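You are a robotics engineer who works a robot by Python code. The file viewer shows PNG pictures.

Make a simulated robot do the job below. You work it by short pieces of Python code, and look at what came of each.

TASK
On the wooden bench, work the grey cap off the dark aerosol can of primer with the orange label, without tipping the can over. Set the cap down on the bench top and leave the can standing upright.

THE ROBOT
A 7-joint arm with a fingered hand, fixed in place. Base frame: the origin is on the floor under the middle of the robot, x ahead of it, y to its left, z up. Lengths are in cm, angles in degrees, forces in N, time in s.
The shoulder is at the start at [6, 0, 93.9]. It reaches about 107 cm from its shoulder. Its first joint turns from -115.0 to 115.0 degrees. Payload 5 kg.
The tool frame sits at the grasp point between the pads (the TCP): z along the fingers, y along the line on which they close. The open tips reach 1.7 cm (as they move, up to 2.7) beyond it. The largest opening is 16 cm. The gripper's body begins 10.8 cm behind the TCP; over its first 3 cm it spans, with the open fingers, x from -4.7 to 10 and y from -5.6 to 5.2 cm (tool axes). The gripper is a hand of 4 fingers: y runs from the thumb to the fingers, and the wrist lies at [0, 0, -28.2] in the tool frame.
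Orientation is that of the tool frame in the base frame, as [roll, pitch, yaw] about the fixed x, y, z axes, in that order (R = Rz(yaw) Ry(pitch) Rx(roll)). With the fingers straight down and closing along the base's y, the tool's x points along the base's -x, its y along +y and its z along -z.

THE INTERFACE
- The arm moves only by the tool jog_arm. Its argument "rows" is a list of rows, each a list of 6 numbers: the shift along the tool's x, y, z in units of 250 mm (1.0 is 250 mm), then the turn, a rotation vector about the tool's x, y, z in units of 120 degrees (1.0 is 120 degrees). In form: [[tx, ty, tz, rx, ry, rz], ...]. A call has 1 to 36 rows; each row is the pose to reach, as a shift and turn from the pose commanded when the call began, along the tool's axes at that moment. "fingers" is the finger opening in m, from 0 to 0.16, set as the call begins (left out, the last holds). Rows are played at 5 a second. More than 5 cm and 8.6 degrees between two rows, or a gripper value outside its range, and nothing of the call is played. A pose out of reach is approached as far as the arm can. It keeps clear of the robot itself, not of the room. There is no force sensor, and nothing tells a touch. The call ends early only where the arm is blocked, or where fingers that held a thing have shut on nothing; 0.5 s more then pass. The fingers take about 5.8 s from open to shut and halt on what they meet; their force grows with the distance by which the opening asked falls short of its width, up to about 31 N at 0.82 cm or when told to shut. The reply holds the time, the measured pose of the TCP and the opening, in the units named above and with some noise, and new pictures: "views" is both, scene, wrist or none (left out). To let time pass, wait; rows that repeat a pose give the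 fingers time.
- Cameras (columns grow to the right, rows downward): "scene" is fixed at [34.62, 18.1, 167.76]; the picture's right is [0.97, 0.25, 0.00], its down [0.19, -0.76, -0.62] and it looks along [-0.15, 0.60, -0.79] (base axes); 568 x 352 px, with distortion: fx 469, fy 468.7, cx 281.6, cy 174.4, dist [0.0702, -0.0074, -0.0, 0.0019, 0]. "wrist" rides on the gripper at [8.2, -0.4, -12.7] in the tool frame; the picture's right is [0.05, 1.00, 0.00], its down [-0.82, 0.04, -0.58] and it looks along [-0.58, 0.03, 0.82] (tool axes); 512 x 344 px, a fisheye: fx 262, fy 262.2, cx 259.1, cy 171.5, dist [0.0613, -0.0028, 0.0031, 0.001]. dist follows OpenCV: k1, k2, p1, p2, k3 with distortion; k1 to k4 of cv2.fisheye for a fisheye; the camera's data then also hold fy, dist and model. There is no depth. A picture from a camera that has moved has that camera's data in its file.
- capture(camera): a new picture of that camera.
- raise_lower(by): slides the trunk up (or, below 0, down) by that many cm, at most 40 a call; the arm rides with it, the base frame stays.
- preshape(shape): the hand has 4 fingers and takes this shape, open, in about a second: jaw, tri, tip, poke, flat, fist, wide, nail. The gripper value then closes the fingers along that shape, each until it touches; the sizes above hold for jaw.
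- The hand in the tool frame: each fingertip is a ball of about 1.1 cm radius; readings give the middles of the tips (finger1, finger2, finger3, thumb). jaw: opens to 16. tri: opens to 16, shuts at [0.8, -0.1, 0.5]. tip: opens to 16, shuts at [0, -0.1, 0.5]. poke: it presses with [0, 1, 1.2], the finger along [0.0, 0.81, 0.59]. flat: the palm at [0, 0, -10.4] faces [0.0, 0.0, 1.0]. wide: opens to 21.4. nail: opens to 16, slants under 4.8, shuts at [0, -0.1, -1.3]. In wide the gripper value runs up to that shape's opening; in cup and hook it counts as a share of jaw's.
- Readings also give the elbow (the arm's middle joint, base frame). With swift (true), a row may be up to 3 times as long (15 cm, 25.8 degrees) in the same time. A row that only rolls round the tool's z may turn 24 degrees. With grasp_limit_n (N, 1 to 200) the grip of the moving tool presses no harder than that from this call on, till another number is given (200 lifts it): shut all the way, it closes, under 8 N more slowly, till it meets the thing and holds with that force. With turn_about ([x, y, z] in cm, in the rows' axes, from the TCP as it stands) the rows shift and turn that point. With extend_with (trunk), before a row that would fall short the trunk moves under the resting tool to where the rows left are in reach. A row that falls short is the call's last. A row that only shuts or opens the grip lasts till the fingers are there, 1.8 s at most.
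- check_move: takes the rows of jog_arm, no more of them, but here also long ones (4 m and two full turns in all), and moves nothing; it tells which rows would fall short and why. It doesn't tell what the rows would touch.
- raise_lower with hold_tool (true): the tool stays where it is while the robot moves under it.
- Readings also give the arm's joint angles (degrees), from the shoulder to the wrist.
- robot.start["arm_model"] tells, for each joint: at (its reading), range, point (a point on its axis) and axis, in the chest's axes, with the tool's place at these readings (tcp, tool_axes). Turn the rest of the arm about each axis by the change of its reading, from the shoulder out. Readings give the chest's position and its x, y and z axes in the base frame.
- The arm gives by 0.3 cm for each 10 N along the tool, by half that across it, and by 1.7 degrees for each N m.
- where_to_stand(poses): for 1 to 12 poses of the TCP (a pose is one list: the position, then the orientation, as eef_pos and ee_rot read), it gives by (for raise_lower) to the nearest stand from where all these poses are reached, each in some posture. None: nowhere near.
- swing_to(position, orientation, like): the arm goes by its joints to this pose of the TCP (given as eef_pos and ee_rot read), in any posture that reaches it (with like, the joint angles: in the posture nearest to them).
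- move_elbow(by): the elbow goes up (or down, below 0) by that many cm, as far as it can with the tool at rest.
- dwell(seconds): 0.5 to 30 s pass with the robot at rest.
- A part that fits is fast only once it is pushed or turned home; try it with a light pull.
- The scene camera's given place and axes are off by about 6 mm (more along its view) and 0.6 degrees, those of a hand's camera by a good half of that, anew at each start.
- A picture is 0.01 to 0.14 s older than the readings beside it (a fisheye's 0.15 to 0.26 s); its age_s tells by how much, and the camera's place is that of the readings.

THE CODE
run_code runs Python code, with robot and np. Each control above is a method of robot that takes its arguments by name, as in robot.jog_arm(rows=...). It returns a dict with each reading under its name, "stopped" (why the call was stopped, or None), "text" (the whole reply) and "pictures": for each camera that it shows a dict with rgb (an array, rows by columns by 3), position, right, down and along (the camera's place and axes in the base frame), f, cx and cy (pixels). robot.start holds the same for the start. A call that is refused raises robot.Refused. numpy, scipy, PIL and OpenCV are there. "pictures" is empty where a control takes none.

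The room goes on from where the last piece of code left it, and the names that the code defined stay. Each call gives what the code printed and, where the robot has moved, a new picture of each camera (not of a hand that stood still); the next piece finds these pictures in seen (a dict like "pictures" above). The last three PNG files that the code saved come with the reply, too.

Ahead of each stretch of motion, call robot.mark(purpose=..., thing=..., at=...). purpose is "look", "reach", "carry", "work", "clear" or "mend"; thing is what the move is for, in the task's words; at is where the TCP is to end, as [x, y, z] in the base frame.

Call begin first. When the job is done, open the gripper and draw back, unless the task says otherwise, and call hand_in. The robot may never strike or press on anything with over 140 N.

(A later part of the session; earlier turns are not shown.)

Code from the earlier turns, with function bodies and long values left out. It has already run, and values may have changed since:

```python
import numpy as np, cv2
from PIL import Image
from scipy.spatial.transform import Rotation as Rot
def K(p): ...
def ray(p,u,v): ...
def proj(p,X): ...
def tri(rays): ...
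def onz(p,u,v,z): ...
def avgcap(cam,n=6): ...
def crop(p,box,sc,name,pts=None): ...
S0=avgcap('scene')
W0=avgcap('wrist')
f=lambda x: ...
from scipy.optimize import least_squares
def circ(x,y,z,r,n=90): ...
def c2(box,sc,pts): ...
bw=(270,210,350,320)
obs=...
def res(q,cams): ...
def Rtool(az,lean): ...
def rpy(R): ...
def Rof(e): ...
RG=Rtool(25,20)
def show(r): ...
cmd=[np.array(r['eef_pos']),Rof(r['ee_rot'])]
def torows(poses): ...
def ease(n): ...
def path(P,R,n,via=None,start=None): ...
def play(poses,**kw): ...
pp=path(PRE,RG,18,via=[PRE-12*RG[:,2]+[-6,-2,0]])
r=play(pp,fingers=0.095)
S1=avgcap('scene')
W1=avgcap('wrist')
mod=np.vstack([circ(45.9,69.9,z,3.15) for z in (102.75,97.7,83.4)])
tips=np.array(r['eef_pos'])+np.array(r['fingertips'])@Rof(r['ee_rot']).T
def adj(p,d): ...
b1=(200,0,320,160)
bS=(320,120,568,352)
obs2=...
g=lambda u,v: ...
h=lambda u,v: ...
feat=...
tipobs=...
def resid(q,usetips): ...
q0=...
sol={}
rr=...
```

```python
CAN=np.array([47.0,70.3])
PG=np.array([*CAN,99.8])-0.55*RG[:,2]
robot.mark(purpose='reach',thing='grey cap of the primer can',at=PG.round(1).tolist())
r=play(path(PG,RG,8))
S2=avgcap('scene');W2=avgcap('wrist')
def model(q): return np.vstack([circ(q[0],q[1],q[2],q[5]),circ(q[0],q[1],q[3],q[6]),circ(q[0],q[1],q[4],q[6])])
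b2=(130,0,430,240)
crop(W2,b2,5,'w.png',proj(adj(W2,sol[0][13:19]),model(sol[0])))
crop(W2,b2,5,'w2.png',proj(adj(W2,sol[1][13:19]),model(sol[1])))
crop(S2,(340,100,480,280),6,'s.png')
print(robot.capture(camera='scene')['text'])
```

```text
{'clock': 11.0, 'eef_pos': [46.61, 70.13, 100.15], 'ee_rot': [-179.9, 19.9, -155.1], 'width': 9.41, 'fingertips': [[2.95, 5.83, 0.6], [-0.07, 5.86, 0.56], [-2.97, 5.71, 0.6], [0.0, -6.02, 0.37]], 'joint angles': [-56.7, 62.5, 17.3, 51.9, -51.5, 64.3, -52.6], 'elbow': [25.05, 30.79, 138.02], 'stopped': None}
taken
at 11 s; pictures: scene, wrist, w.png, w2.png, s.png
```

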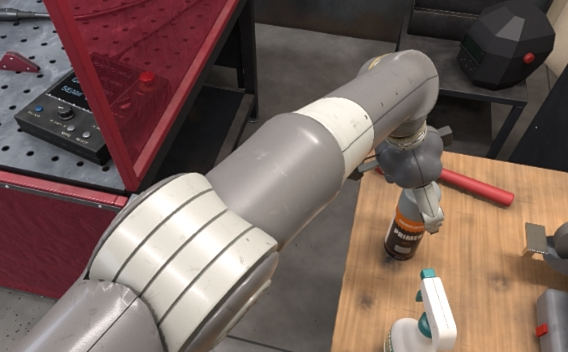

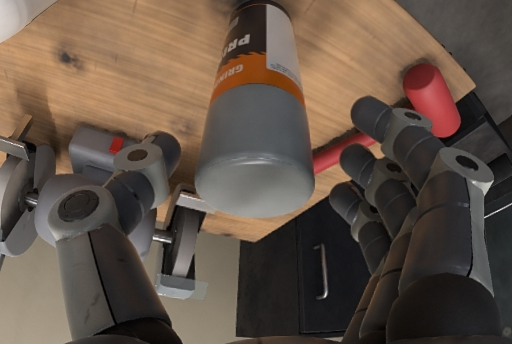

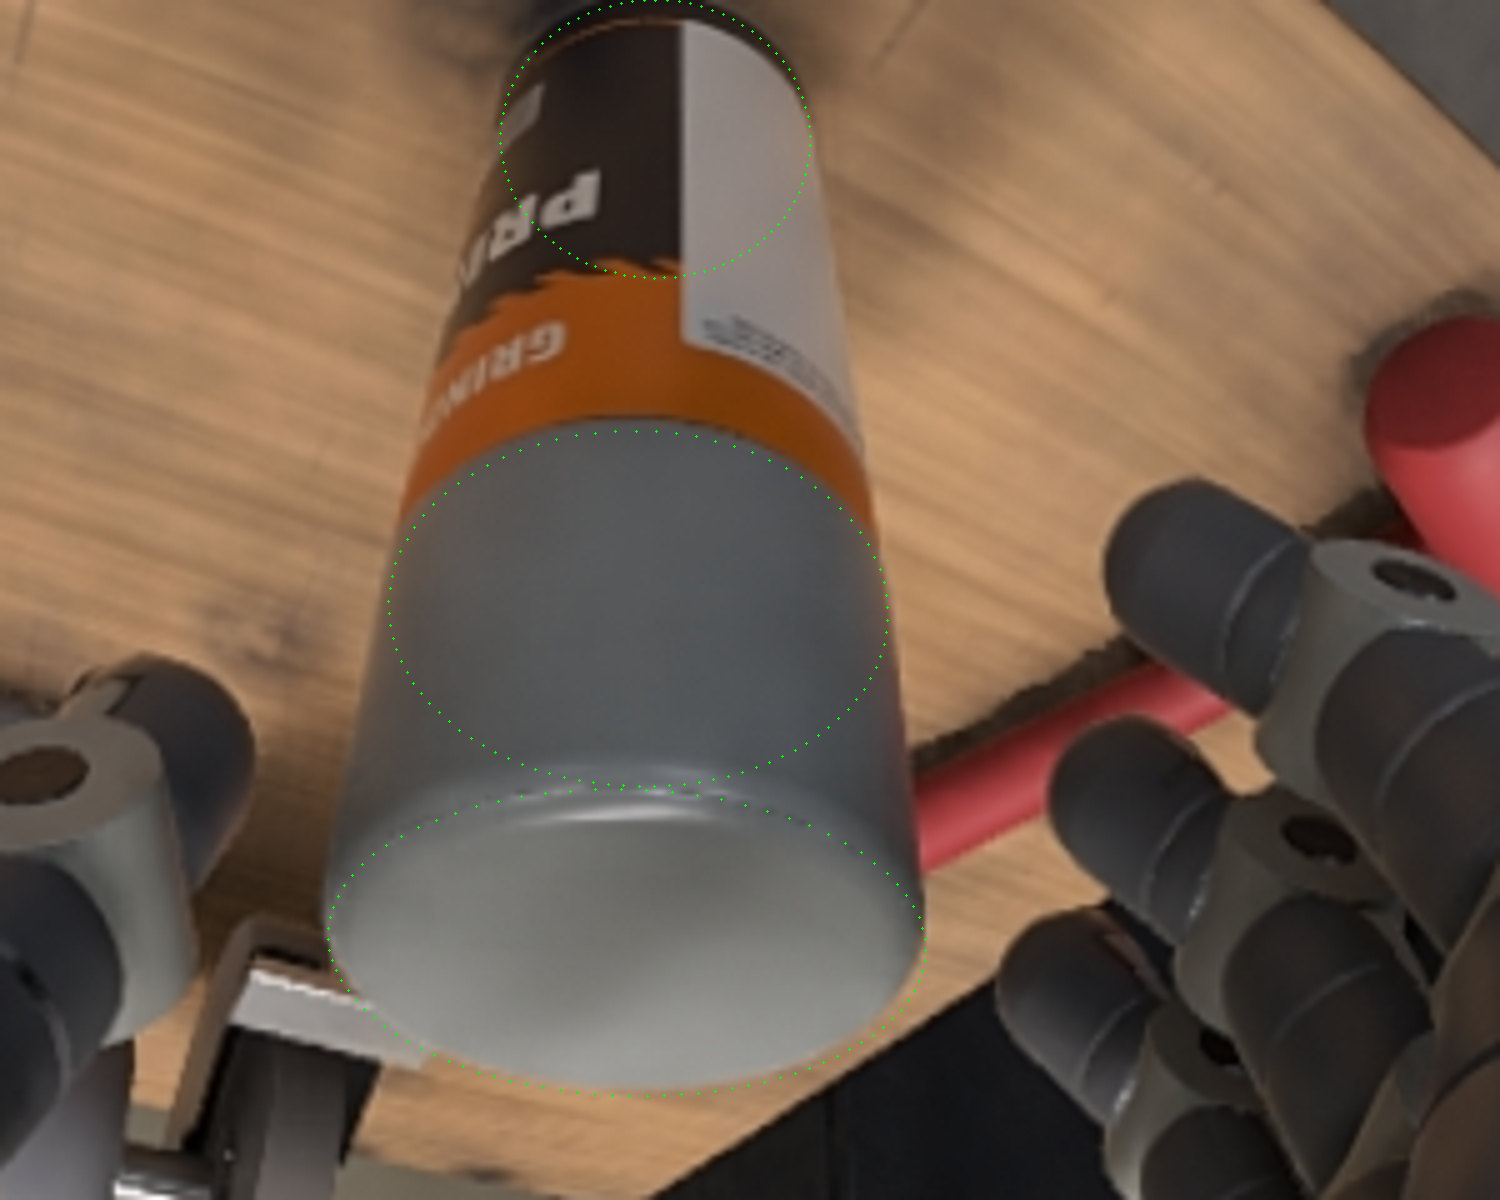

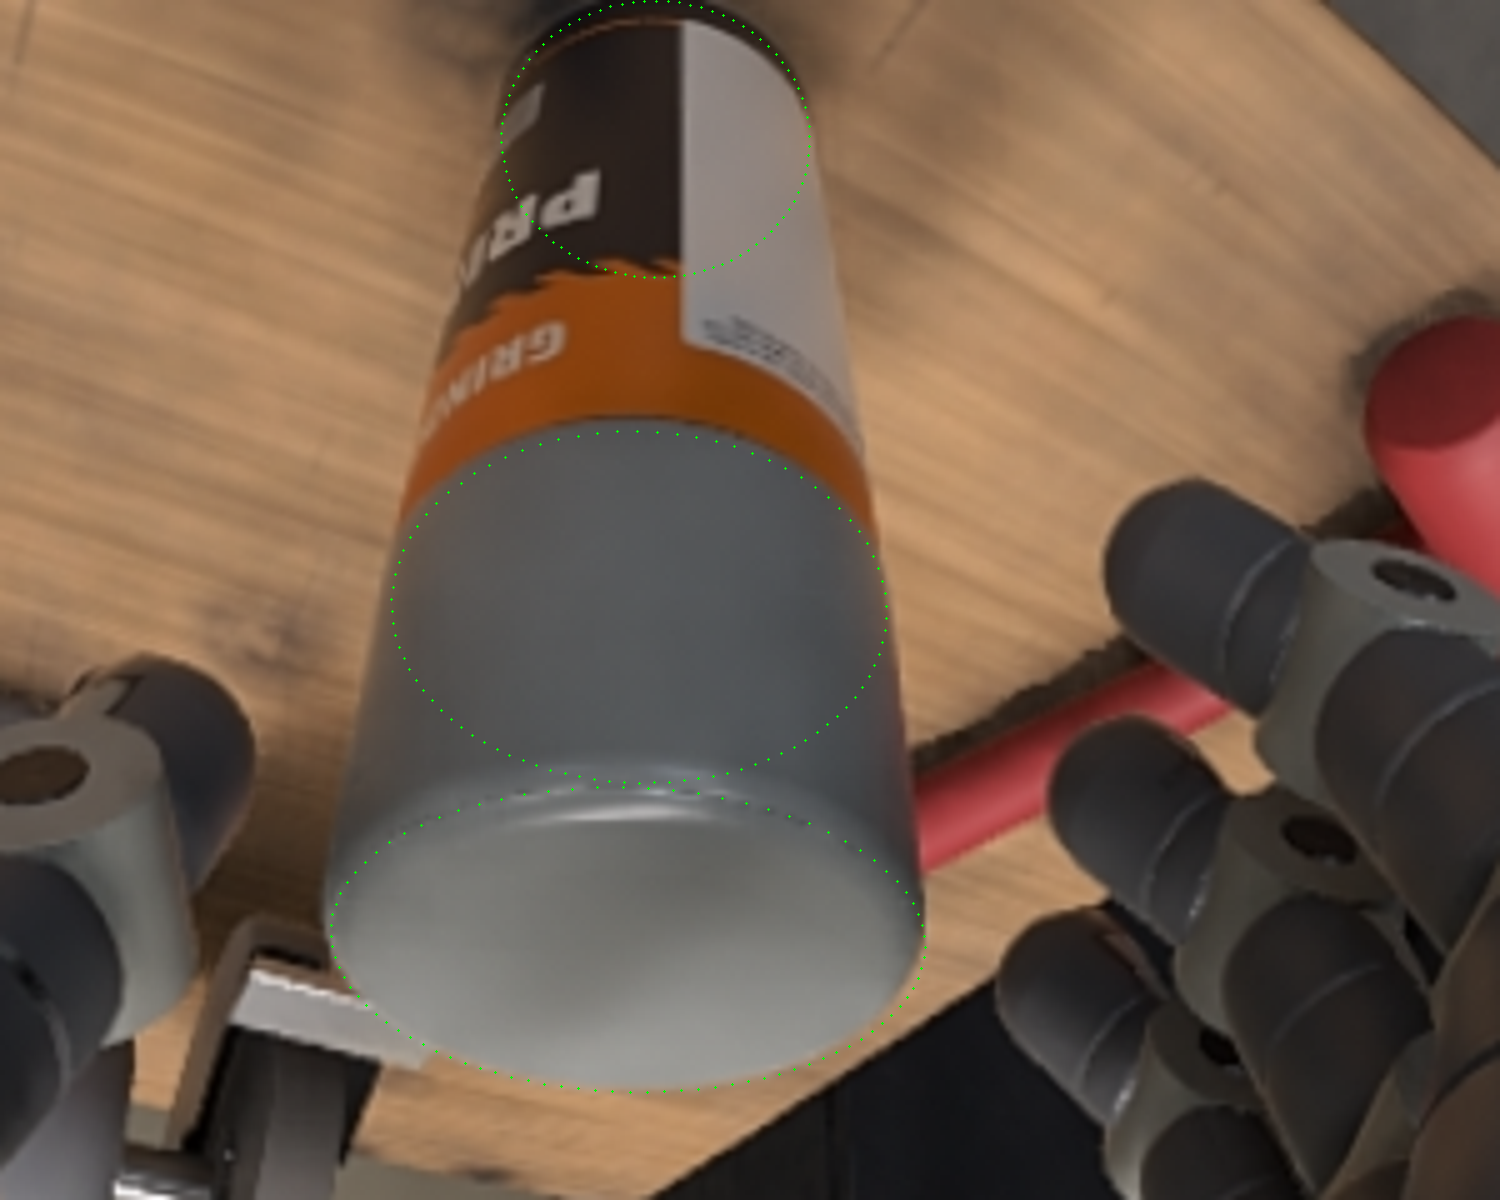

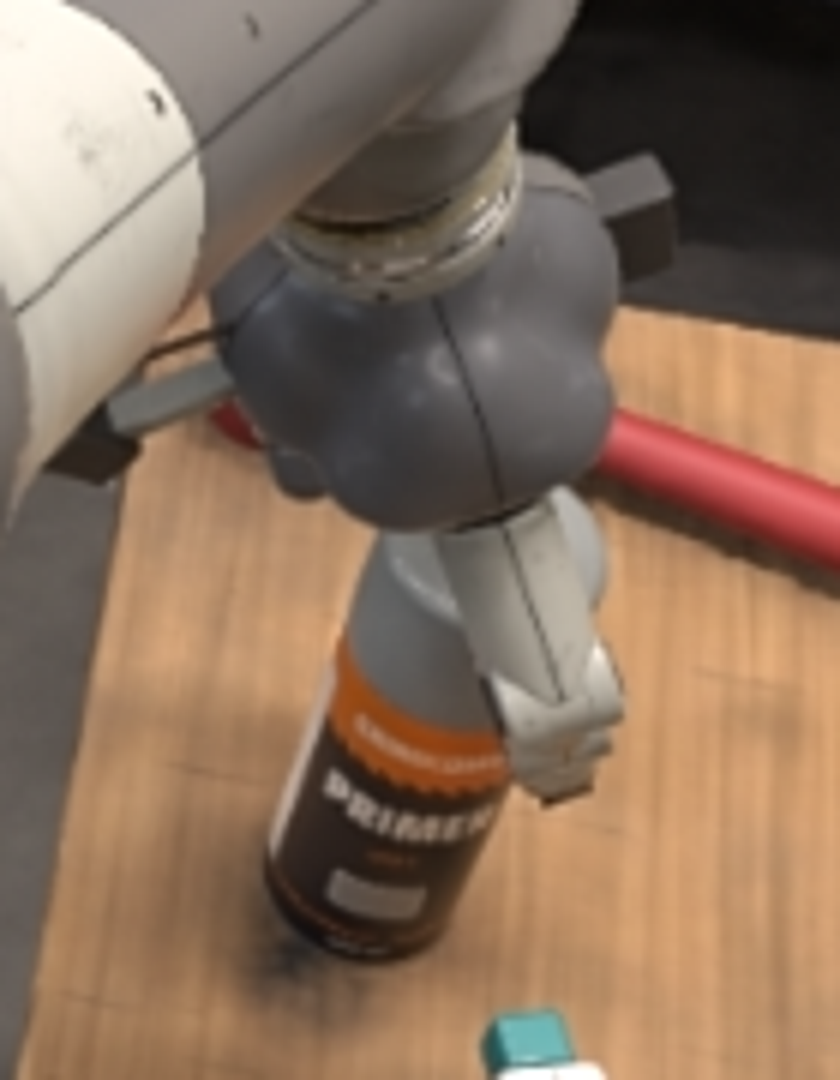

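```python
PG=PG-0.22*RG[:,1]+0.1*np.array([np.cos(np.radians(25)),np.sin(np.radians(25)),0])
robot.mark(purpose='reach',thing='grey cap of the primer can',at=PG.round(1).tolist())
r=play(path(PG,RG,2)+[(PG,RG)]*6,fingers=0.0)
S3=avgcap('scene');W3=avgcap('wrist')
crop(W3,b2,4,'w.png');crop(S3,(340,100,480,280),6,'s.png')
```

```text
{'clock': 13.1, 'eef_pos': [46.98, 70.0, 100.23], 'ee_rot': [179.9, 19.8, -155.0], 'width': 5.76, 'fingertips': [[2.99, 3.21, 0.62], [-0.03, 4.14, 0.66], [-3.03, 3.09, 0.59], [0.0, -4.67, 0.42]], 'joint angles': [-56.5, 62.4, 17.3, 52.1, -51.5, 64.0, -52.6], 'elbow': [24.68, 30.81, 138.42], 'stopped': None}
at 13 s; pictures: scene, wrist, w.png, s.png
```

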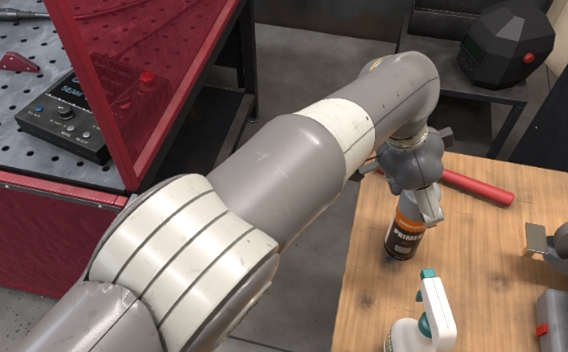

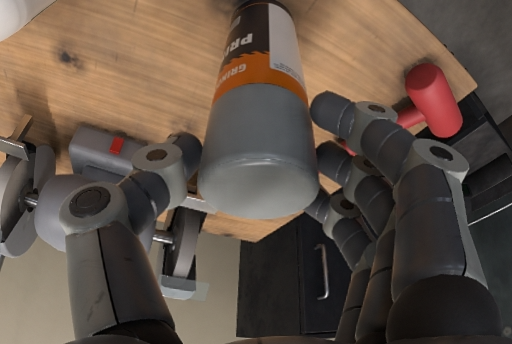

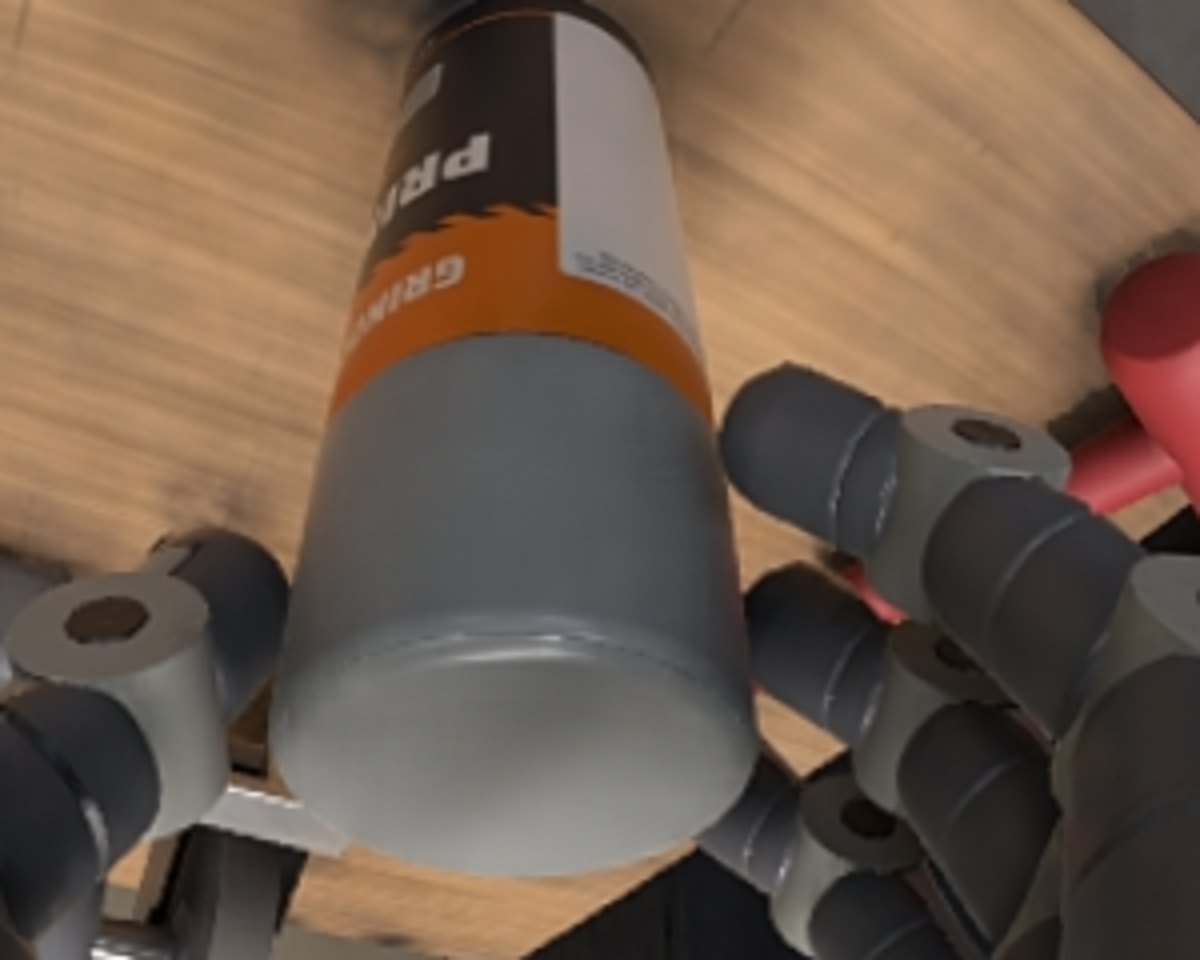

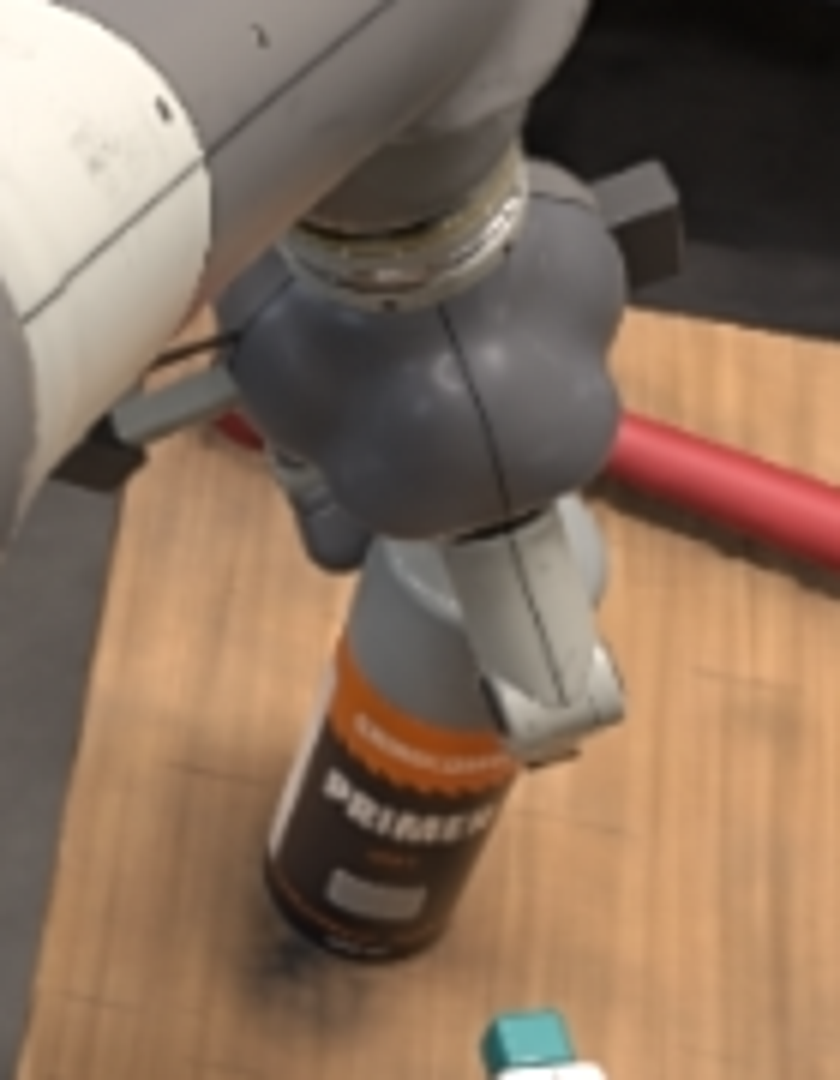

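```python
C0=PG+0.55*RG[:,2]-0.17*RG[:,1]   # cap axis at the grip height
def cappose(dz=0,tw=0,rock=(0,0),shift=(0,0),pivot=None):
    Q=Rot.from_rotvec([rock[0],rock[1],0],degrees=True).as_matrix()@Rot.from_euler('z',tw,degrees=True).as_matrix()
    c=C0 if pivot is None else np.array(pivot)
    return (c+Q@(PG-c)+[shift[0],shift[1],dz],Q@RG)
robot.mark(purpose='work',thing='grey cap of the primer can',at=(PG+[0,0,.8]).round(1).tolist())
r=play([cappose(.8*s,10*s) for s in ease(10)])
S4=avgcap('scene');W4=avgcap('wrist')
def pair(a,b,box,sc,name):
    ims=[Image.fromarray(p['rgb']).crop(box) for p in (a,b)]
    Image.fromarray(np.hstack([np.array(i.resize((i.width*sc,i.height*sc),Image.BICUBIC)) for i in ims])).save(name)
pair(W3,W4,(170,0,360,230),4,'w.png');pair(S3,S4,(370,170,460,275),8,'s.png')
```

```text
{'clock': 15.7, 'eef_pos': [47.14, 70.18, 100.94], 'ee_rot': [-179.8, 20.1, -145.0], 'width': 5.23, 'fingertips': [[2.88, 2.89, 0.62], [0.03, 3.88, 0.62], [-3.07, 2.49, 0.7], [0.03, -4.34, 0.27]], 'joint angles': [-53.4, 60.5, 20.5, 55.4, -50.9, 60.6, -61.6], 'elbow': [25.87, 29.14, 139.24], 'stopped': None}
at 16 s; pictures: scene, wrist, w.png, s.png
```

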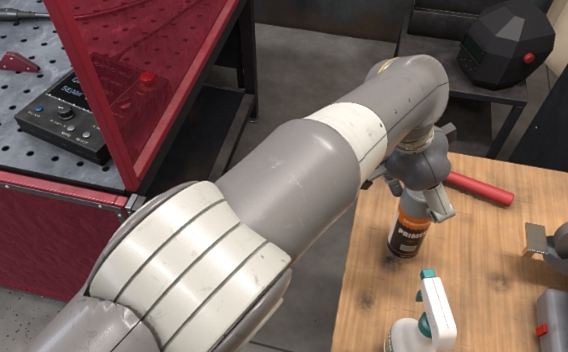

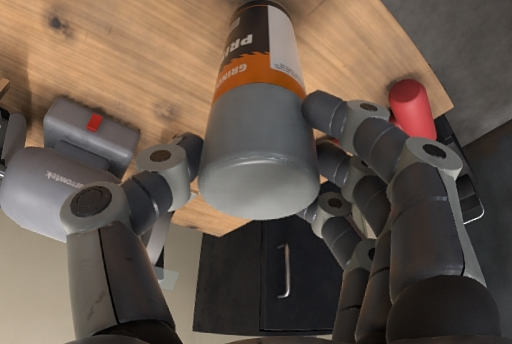

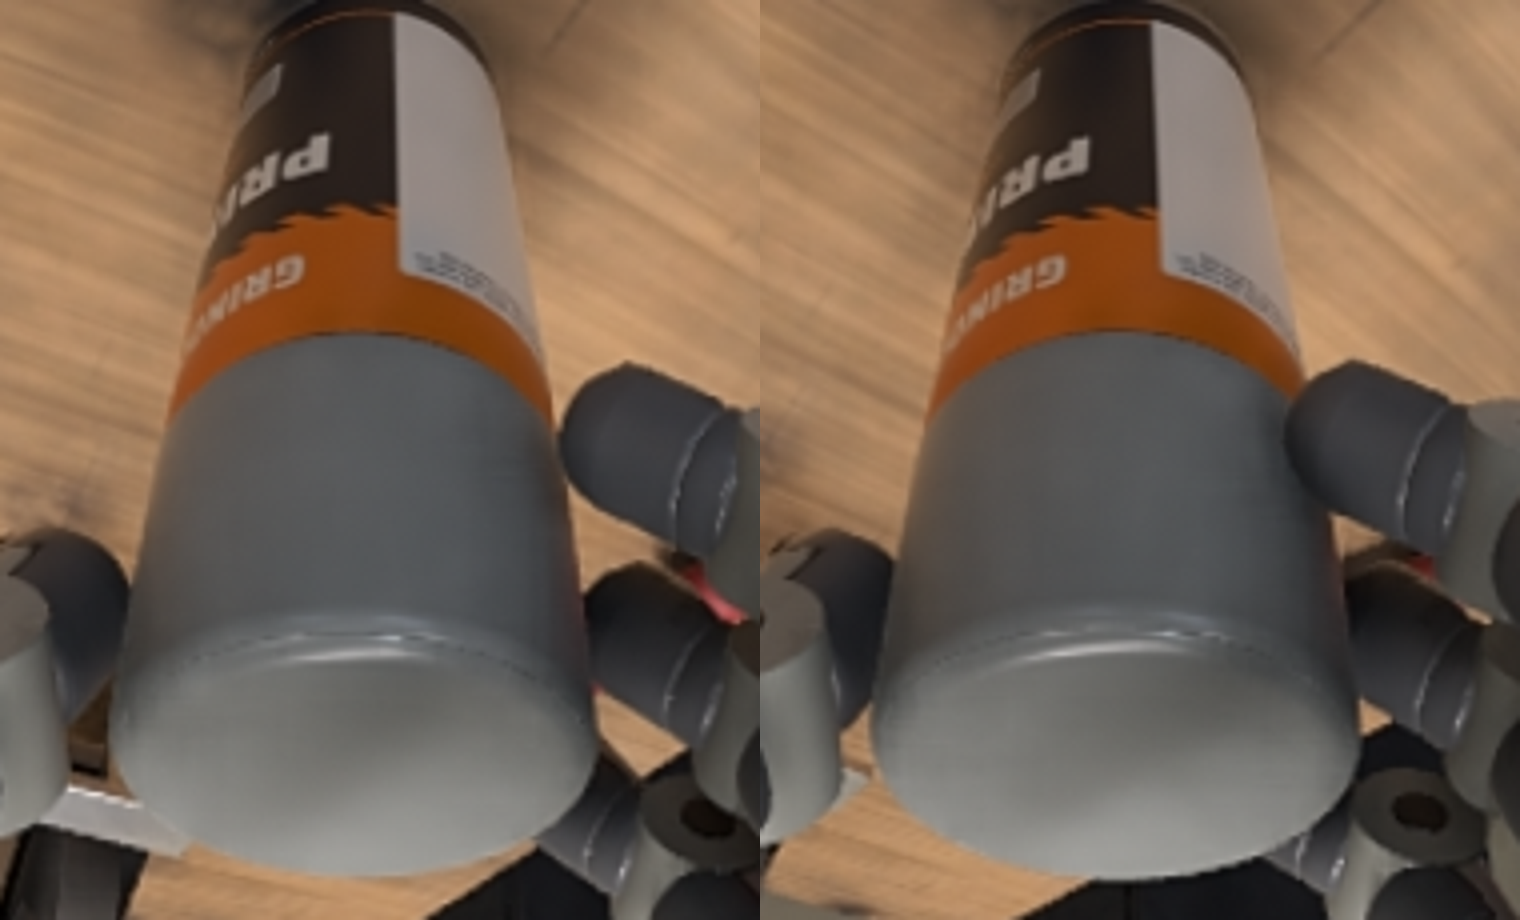

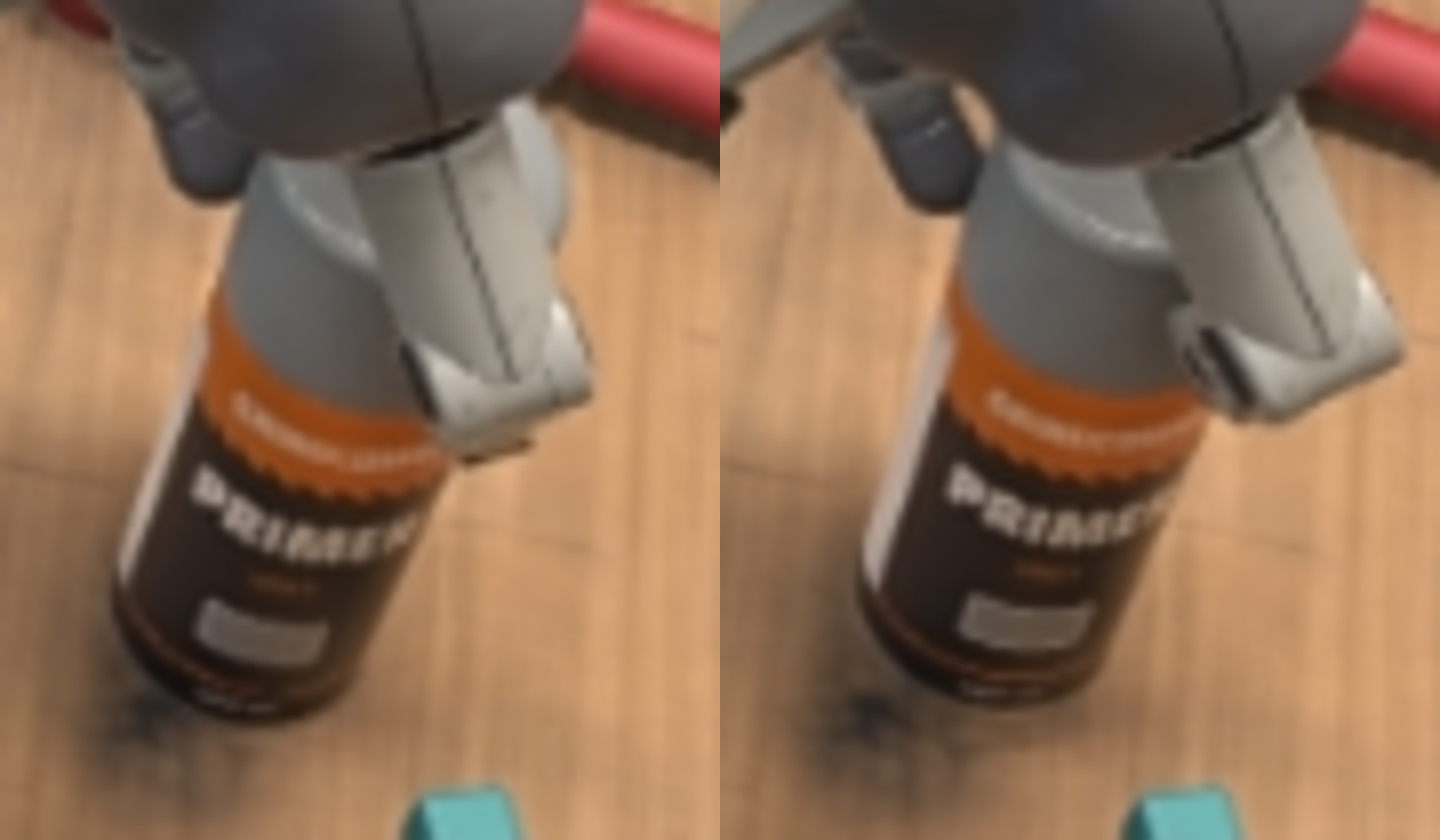

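```python
yT=RG[:,1].copy()
def rock(ang,dz,sh=0):
    # ang>0: the cap's top goes toward the thumb, pivot on the lip at that side
    d=-yT*(1 if ang>=0 else -1); piv=np.array([C0[0],C0[1],97.1])+3.2*d
    w=np.cross([0,0,1],d)*abs(ang)
    return cappose(dz,0,w[:2],(d*sh)[:2],piv)
ps=[cappose(.8-1.2*s,10*(1-s)) for s in ease(5)]+[rock(8*s,-.4-.15*s*s) for s in ease(8)]
robot.mark(purpose='work',thing='grey cap of the primer can',at=ps[-1][0].round(1).tolist())
r=play(ps); print(cmd[0],rpy(cmd[1]))
S5=avgcap('scene');W5=avgcap('wrist')
pair(W4,W5,(170,0,360,230),4,'w.png');pair(S3,S5,(370,170,460,275),8,'s.png')
```

```text
{'clock': 18.5, 'eef_pos': [47.34, 69.45, 100.27], 'ee_rot': [173.3, 19.8, -157.1], 'width': 5.21, 'fingertips': [[3.01, 2.95, 0.73], [-0.01, 3.98, 0.59], [-2.93, 2.62, 0.57], [0.03, -4.34, 0.27]], 'joint angles': [-51.5, 58.6, 20.5, 60.6, -47.7, 54.0, -48.9], 'elbow': [26.68, 28.17, 140.95], 'stopped': None}
[ 47.21618535  69.62790044 100.20453831] [ 171.49386714   19.79718094 -157.8998315 ]
at 19 s; pictures: scene, wrist, w.png, s.png
```

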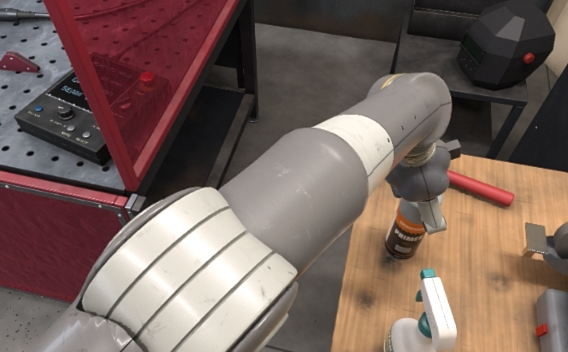

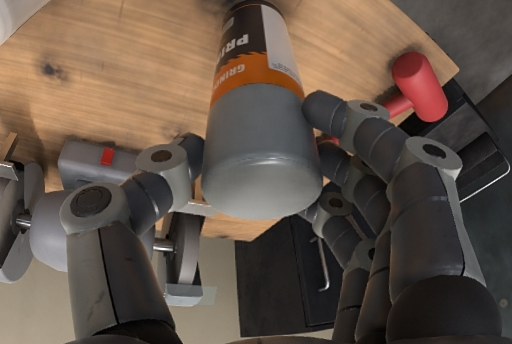

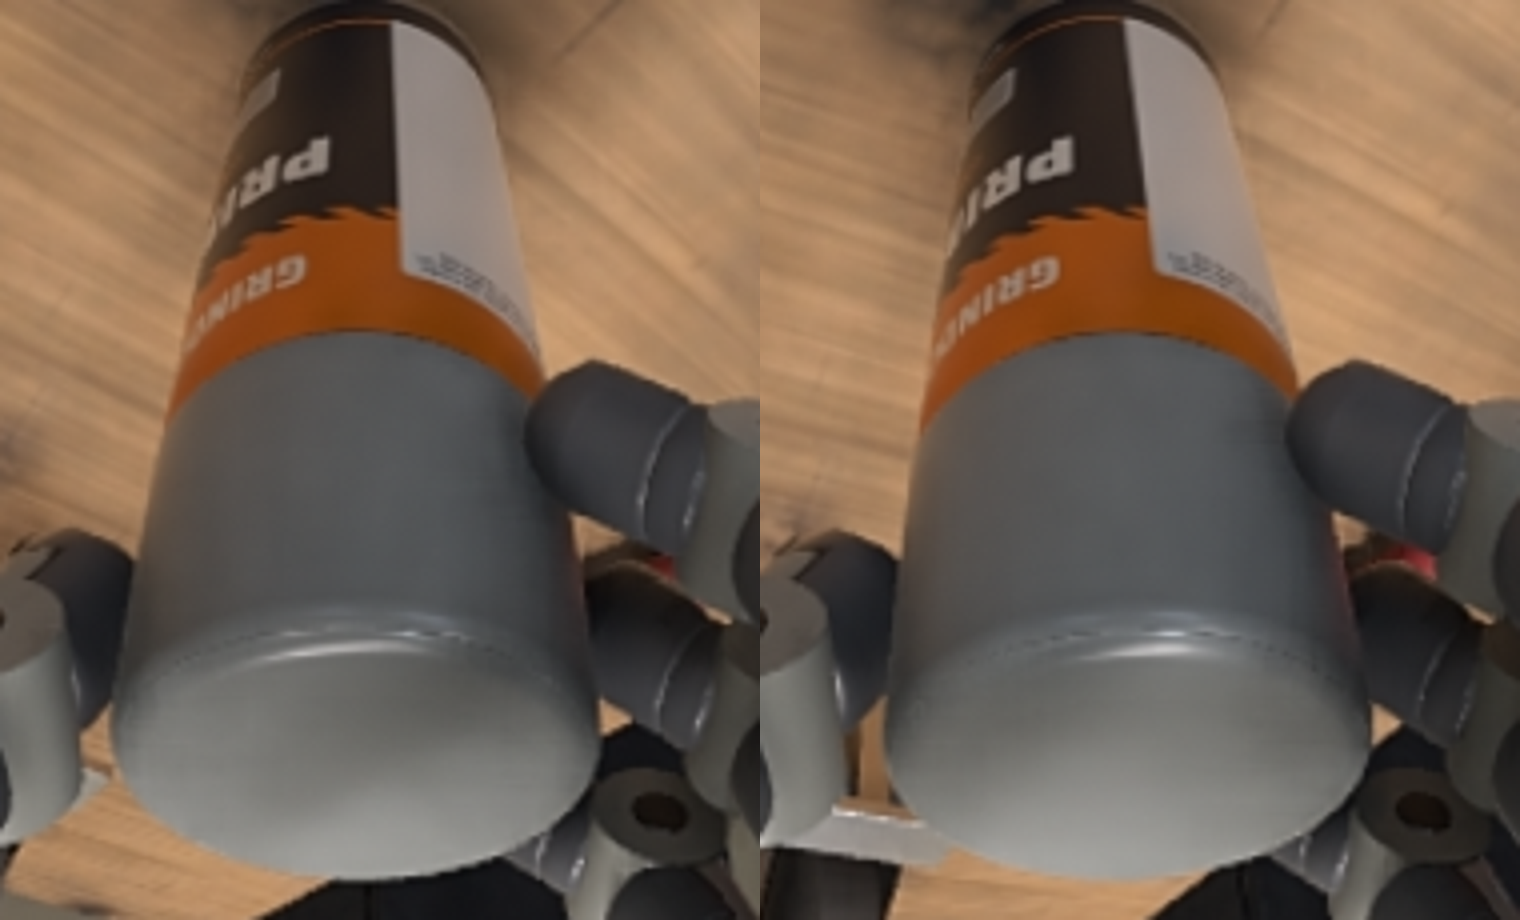

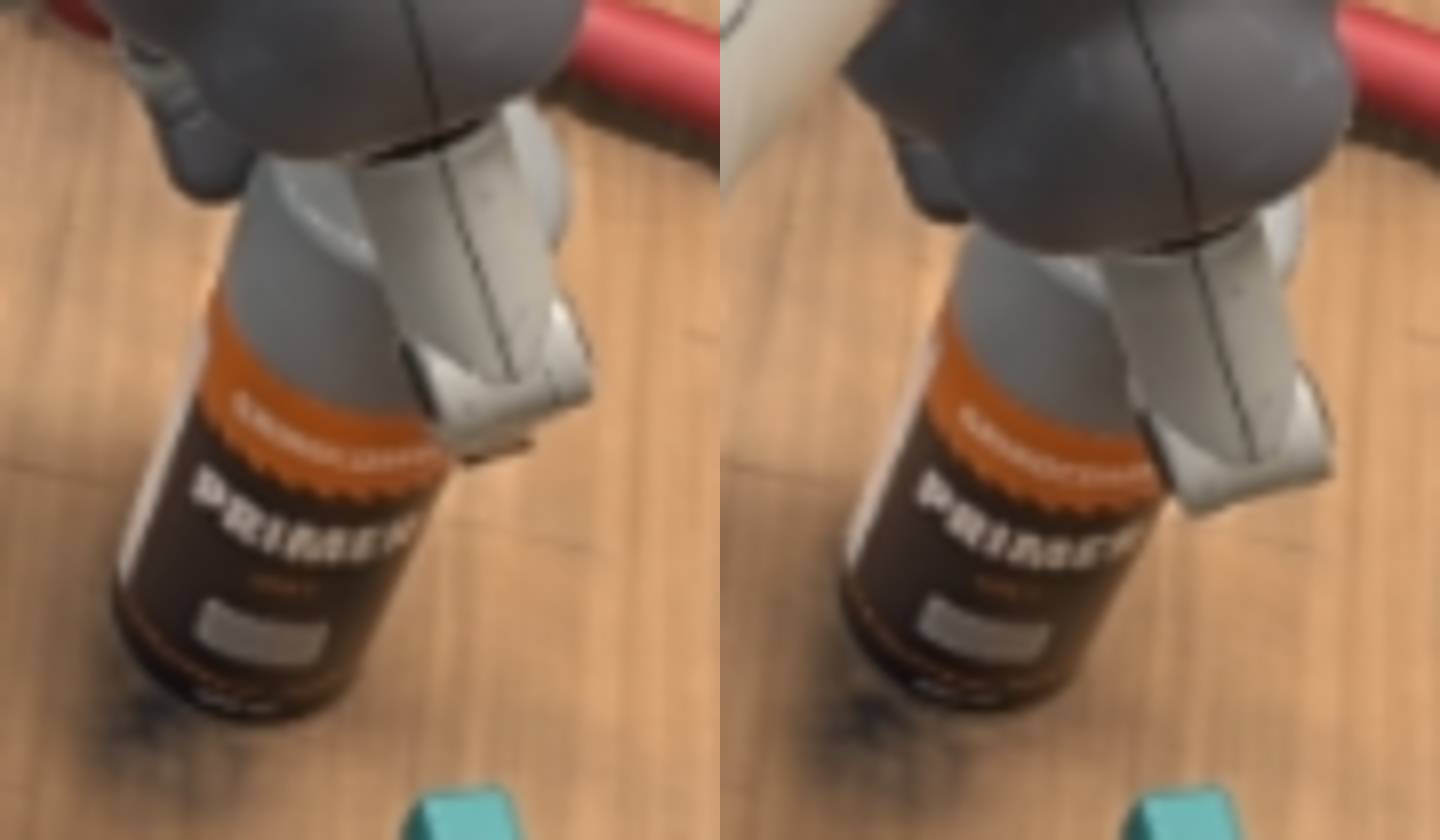

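```python
W5=avgcap('wrist',12)
pair(W4,W5,(200,55,320,130),7,'w.png')
from scipy.ndimage import gaussian_filter, map_coordinates
def edges(p,rows):
    a=p['rgb'].astype(float); out=[]
    for v in rows:
        line=a[v-1:v+2].mean(0); gd=np.linalg.norm(np.gradient(line,axis=0),axis=1)
        o=[]
        for c in (np.interp(v,[20,100,180],[229,211,199]),np.interp(v,[20,100,180],[291,306,321])):
            c=int(c); i=c-7+np.argmax(gd[c-7:c+8]); o.append(i+.5*(gd[i-1]-gd[i+1])/(gd[i-1]-2*gd[i]+gd[i+1]))
        out.append(o)
    return np.array(out)
rows=[25,40,55,70,85,95,110,120,130,140]
print(np.c_[rows,edges(W4,rows),edges(W5,rows)-edges(W4,rows)].round(1))
print(robot.capture(camera='scene').keys())
```

```text
[[ 2.500e+01  2.289e+02  2.919e+02  2.900e+00 -6.400e+00]
 [ 4.000e+01  2.261e+02  2.953e+02  5.300e+00 -5.400e+00]
 [ 5.500e+01  2.271e+02  2.985e+02 -3.800e+00 -4.600e+00]
 [ 7.000e+01  2.187e+02  2.928e+02 -3.500e+00  4.900e+00]
 [ 8.500e+01  2.192e+02  3.041e+02 -6.900e+00 -2.400e+00]
 [ 9.500e+01  2.134e+02  3.079e+02 -2.000e+00 -4.100e+00]
 [ 1.100e+02  2.098e+02  3.003e+02 -8.000e-01  5.000e-01]
 [ 1.200e+02  2.075e+02  3.042e+02 -6.000e-01  1.000e+00]
 [ 1.300e+02  2.056e+02  3.128e+02  1.000e-01  1.000e-01]
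 [ 1.400e+02  2.025e+02  3.157e+02  8.000e-01 -2.000e-01]]
dict_keys(['stopped', 'text', 'taken', 'pictures'])
at 19 s; pictures: w.png
```

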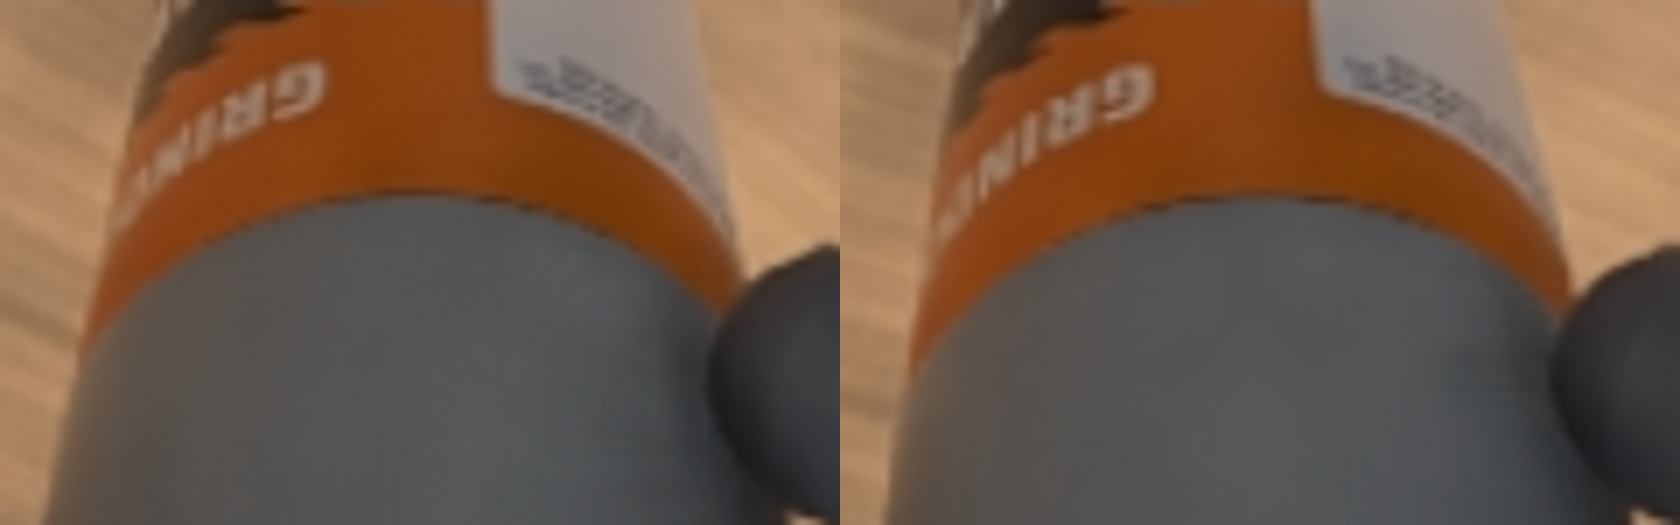

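```python
np.set_printoptions(suppress=True)
def defl(r):
    dp=np.array(r['eef_pos'])-cmd[0]; dr=Rot.from_matrix(Rof(r['ee_rot'])@cmd[1].T).as_rotvec(degrees=True)
    B=np.stack([np.cross(yT,[0,0,1]),yT,[0,0,1]]); print('give (fwd,fingers,up)',(B@dp).round(2),'turn',(B@dr).round(2))
ps=[rock(8+6*s,-.55-.4*s,-.3*s) for s in ease(7)]
robot.mark(purpose='work',thing='grey cap of the primer can',at=ps[-1][0].round(1).tolist())
r=play(ps); defl(r)
S6=avgcap('scene');W6=avgcap('wrist')
pair(W5,W6,(170,0,360,230),4,'w.png');pair(S3,S6,(370,170,460,275),8,'s.png')
```

```text
{'clock': 20.2, 'eef_pos': [47.36, 69.41, 100.52], 'ee_rot': [167.2, 19.8, -159.1], 'width': 5.2, 'fingertips': [[3.01, 2.95, 0.73], [-0.04, 3.96, 0.66], [-2.97, 2.69, 0.7], [0.0, -4.29, 0.34]], 'joint angles': [-47.3, 56.7, 23.4, 66.2, -44.8, 45.8, -46.2], 'elbow': [28.17, 26.33, 141.96], 'stopped': None}
give (fwd,fingers,up) [ 0.04 -0.16  0.43] turn [-1.97 -0.26  0.24]
at 20 s; pictures: scene, wrist, w.png, s.png
```

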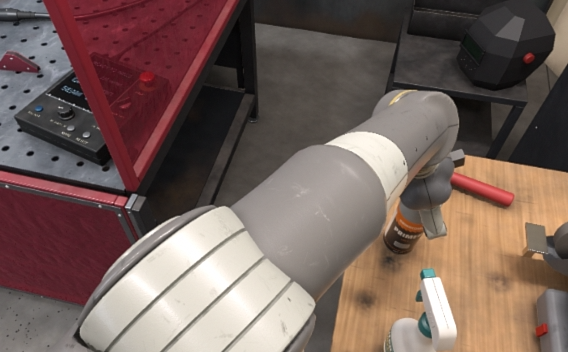

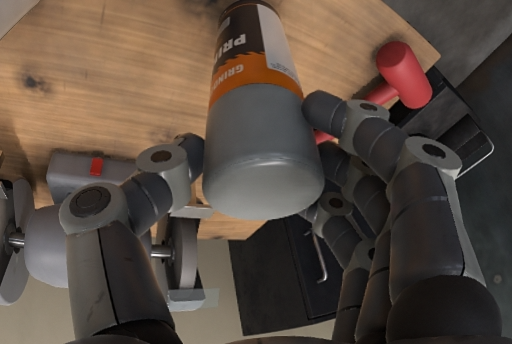

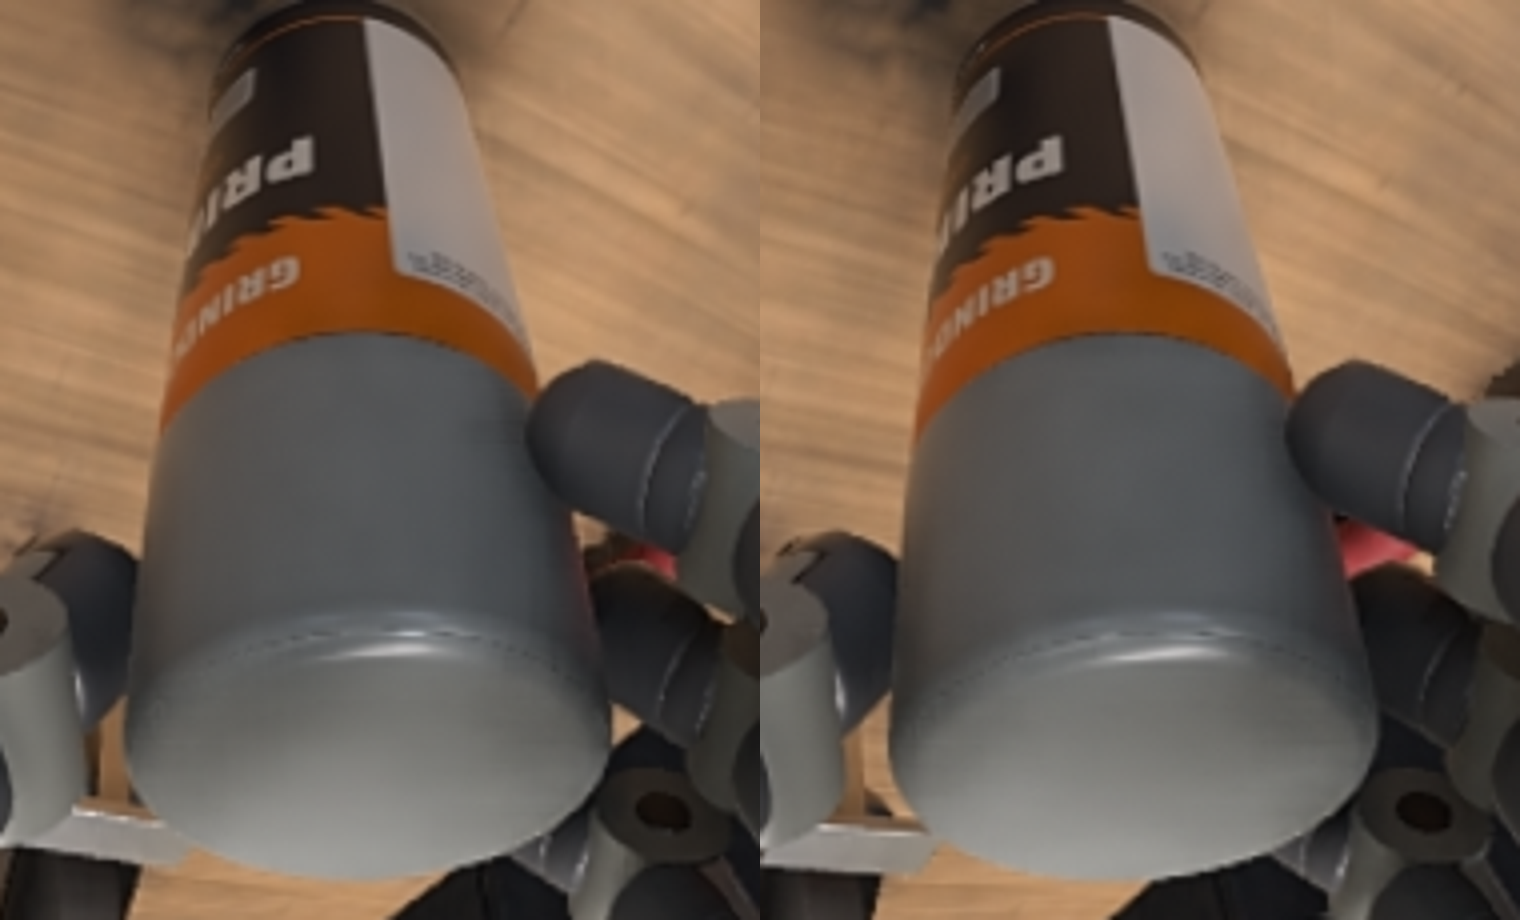

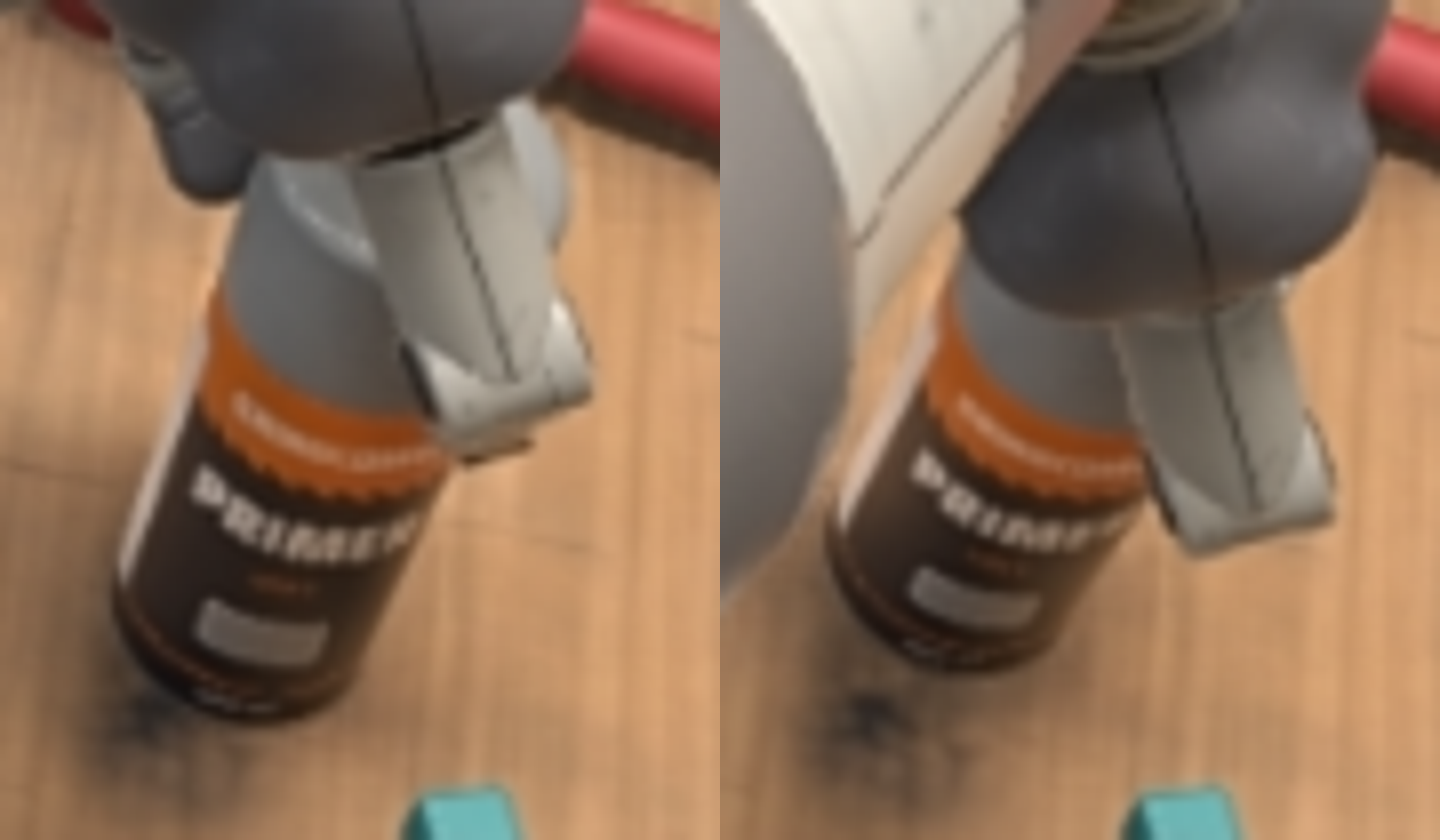

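```python
def rk(ang,dz,sh=0,tw=0,pitch=0):
    w=np.cross([0,0,1],-yT)*ang+yT*pitch
    return cappose(dz,tw,w[:2],(-yT*sh)[:2])
print(rk(14,-.256,.45)[0]-cmd[0])
ps=[rk(14-24*s,-.256-.5*s,.45*(1-s)) for s in ease(14)]
robot.mark(purpose='work',thing='grey cap of the primer can',at=ps[-1][0].round(1).tolist())
r=play(ps); defl(r)
S7=avgcap('scene');W7=avgcap('wrist')
pair(W4,W7,(170,0,360,230),4,'w.png');pair(S3,S7,(370,170,460,275),8,'s.png')
```

```text
[ 0.00074263 -0.00159257  0.00005147]
{'clock': 23.2, 'eef_pos': [46.66, 70.64, 100.16], 'ee_rot': [-171.8, 19.7, -152.2], 'width': 5.41, 'fingertips': [[3.0, 2.72, 0.47], [0.03, 3.68, 0.45], [-3.05, 2.17, 0.53], [-0.05, -4.58, 0.41]], 'joint angles': [-62.4, 69.1, 12.3, 38.1, -55.1, 77.9, -60.8], 'elbow': [22.9, 33.66, 134.08], 'stopped': None}
give (fwd,fingers,up) [-0.08  0.58  0.64] turn [2.28 0.11 0.  ]
at 23 s; pictures: scene, wrist, w.png, s.png
```

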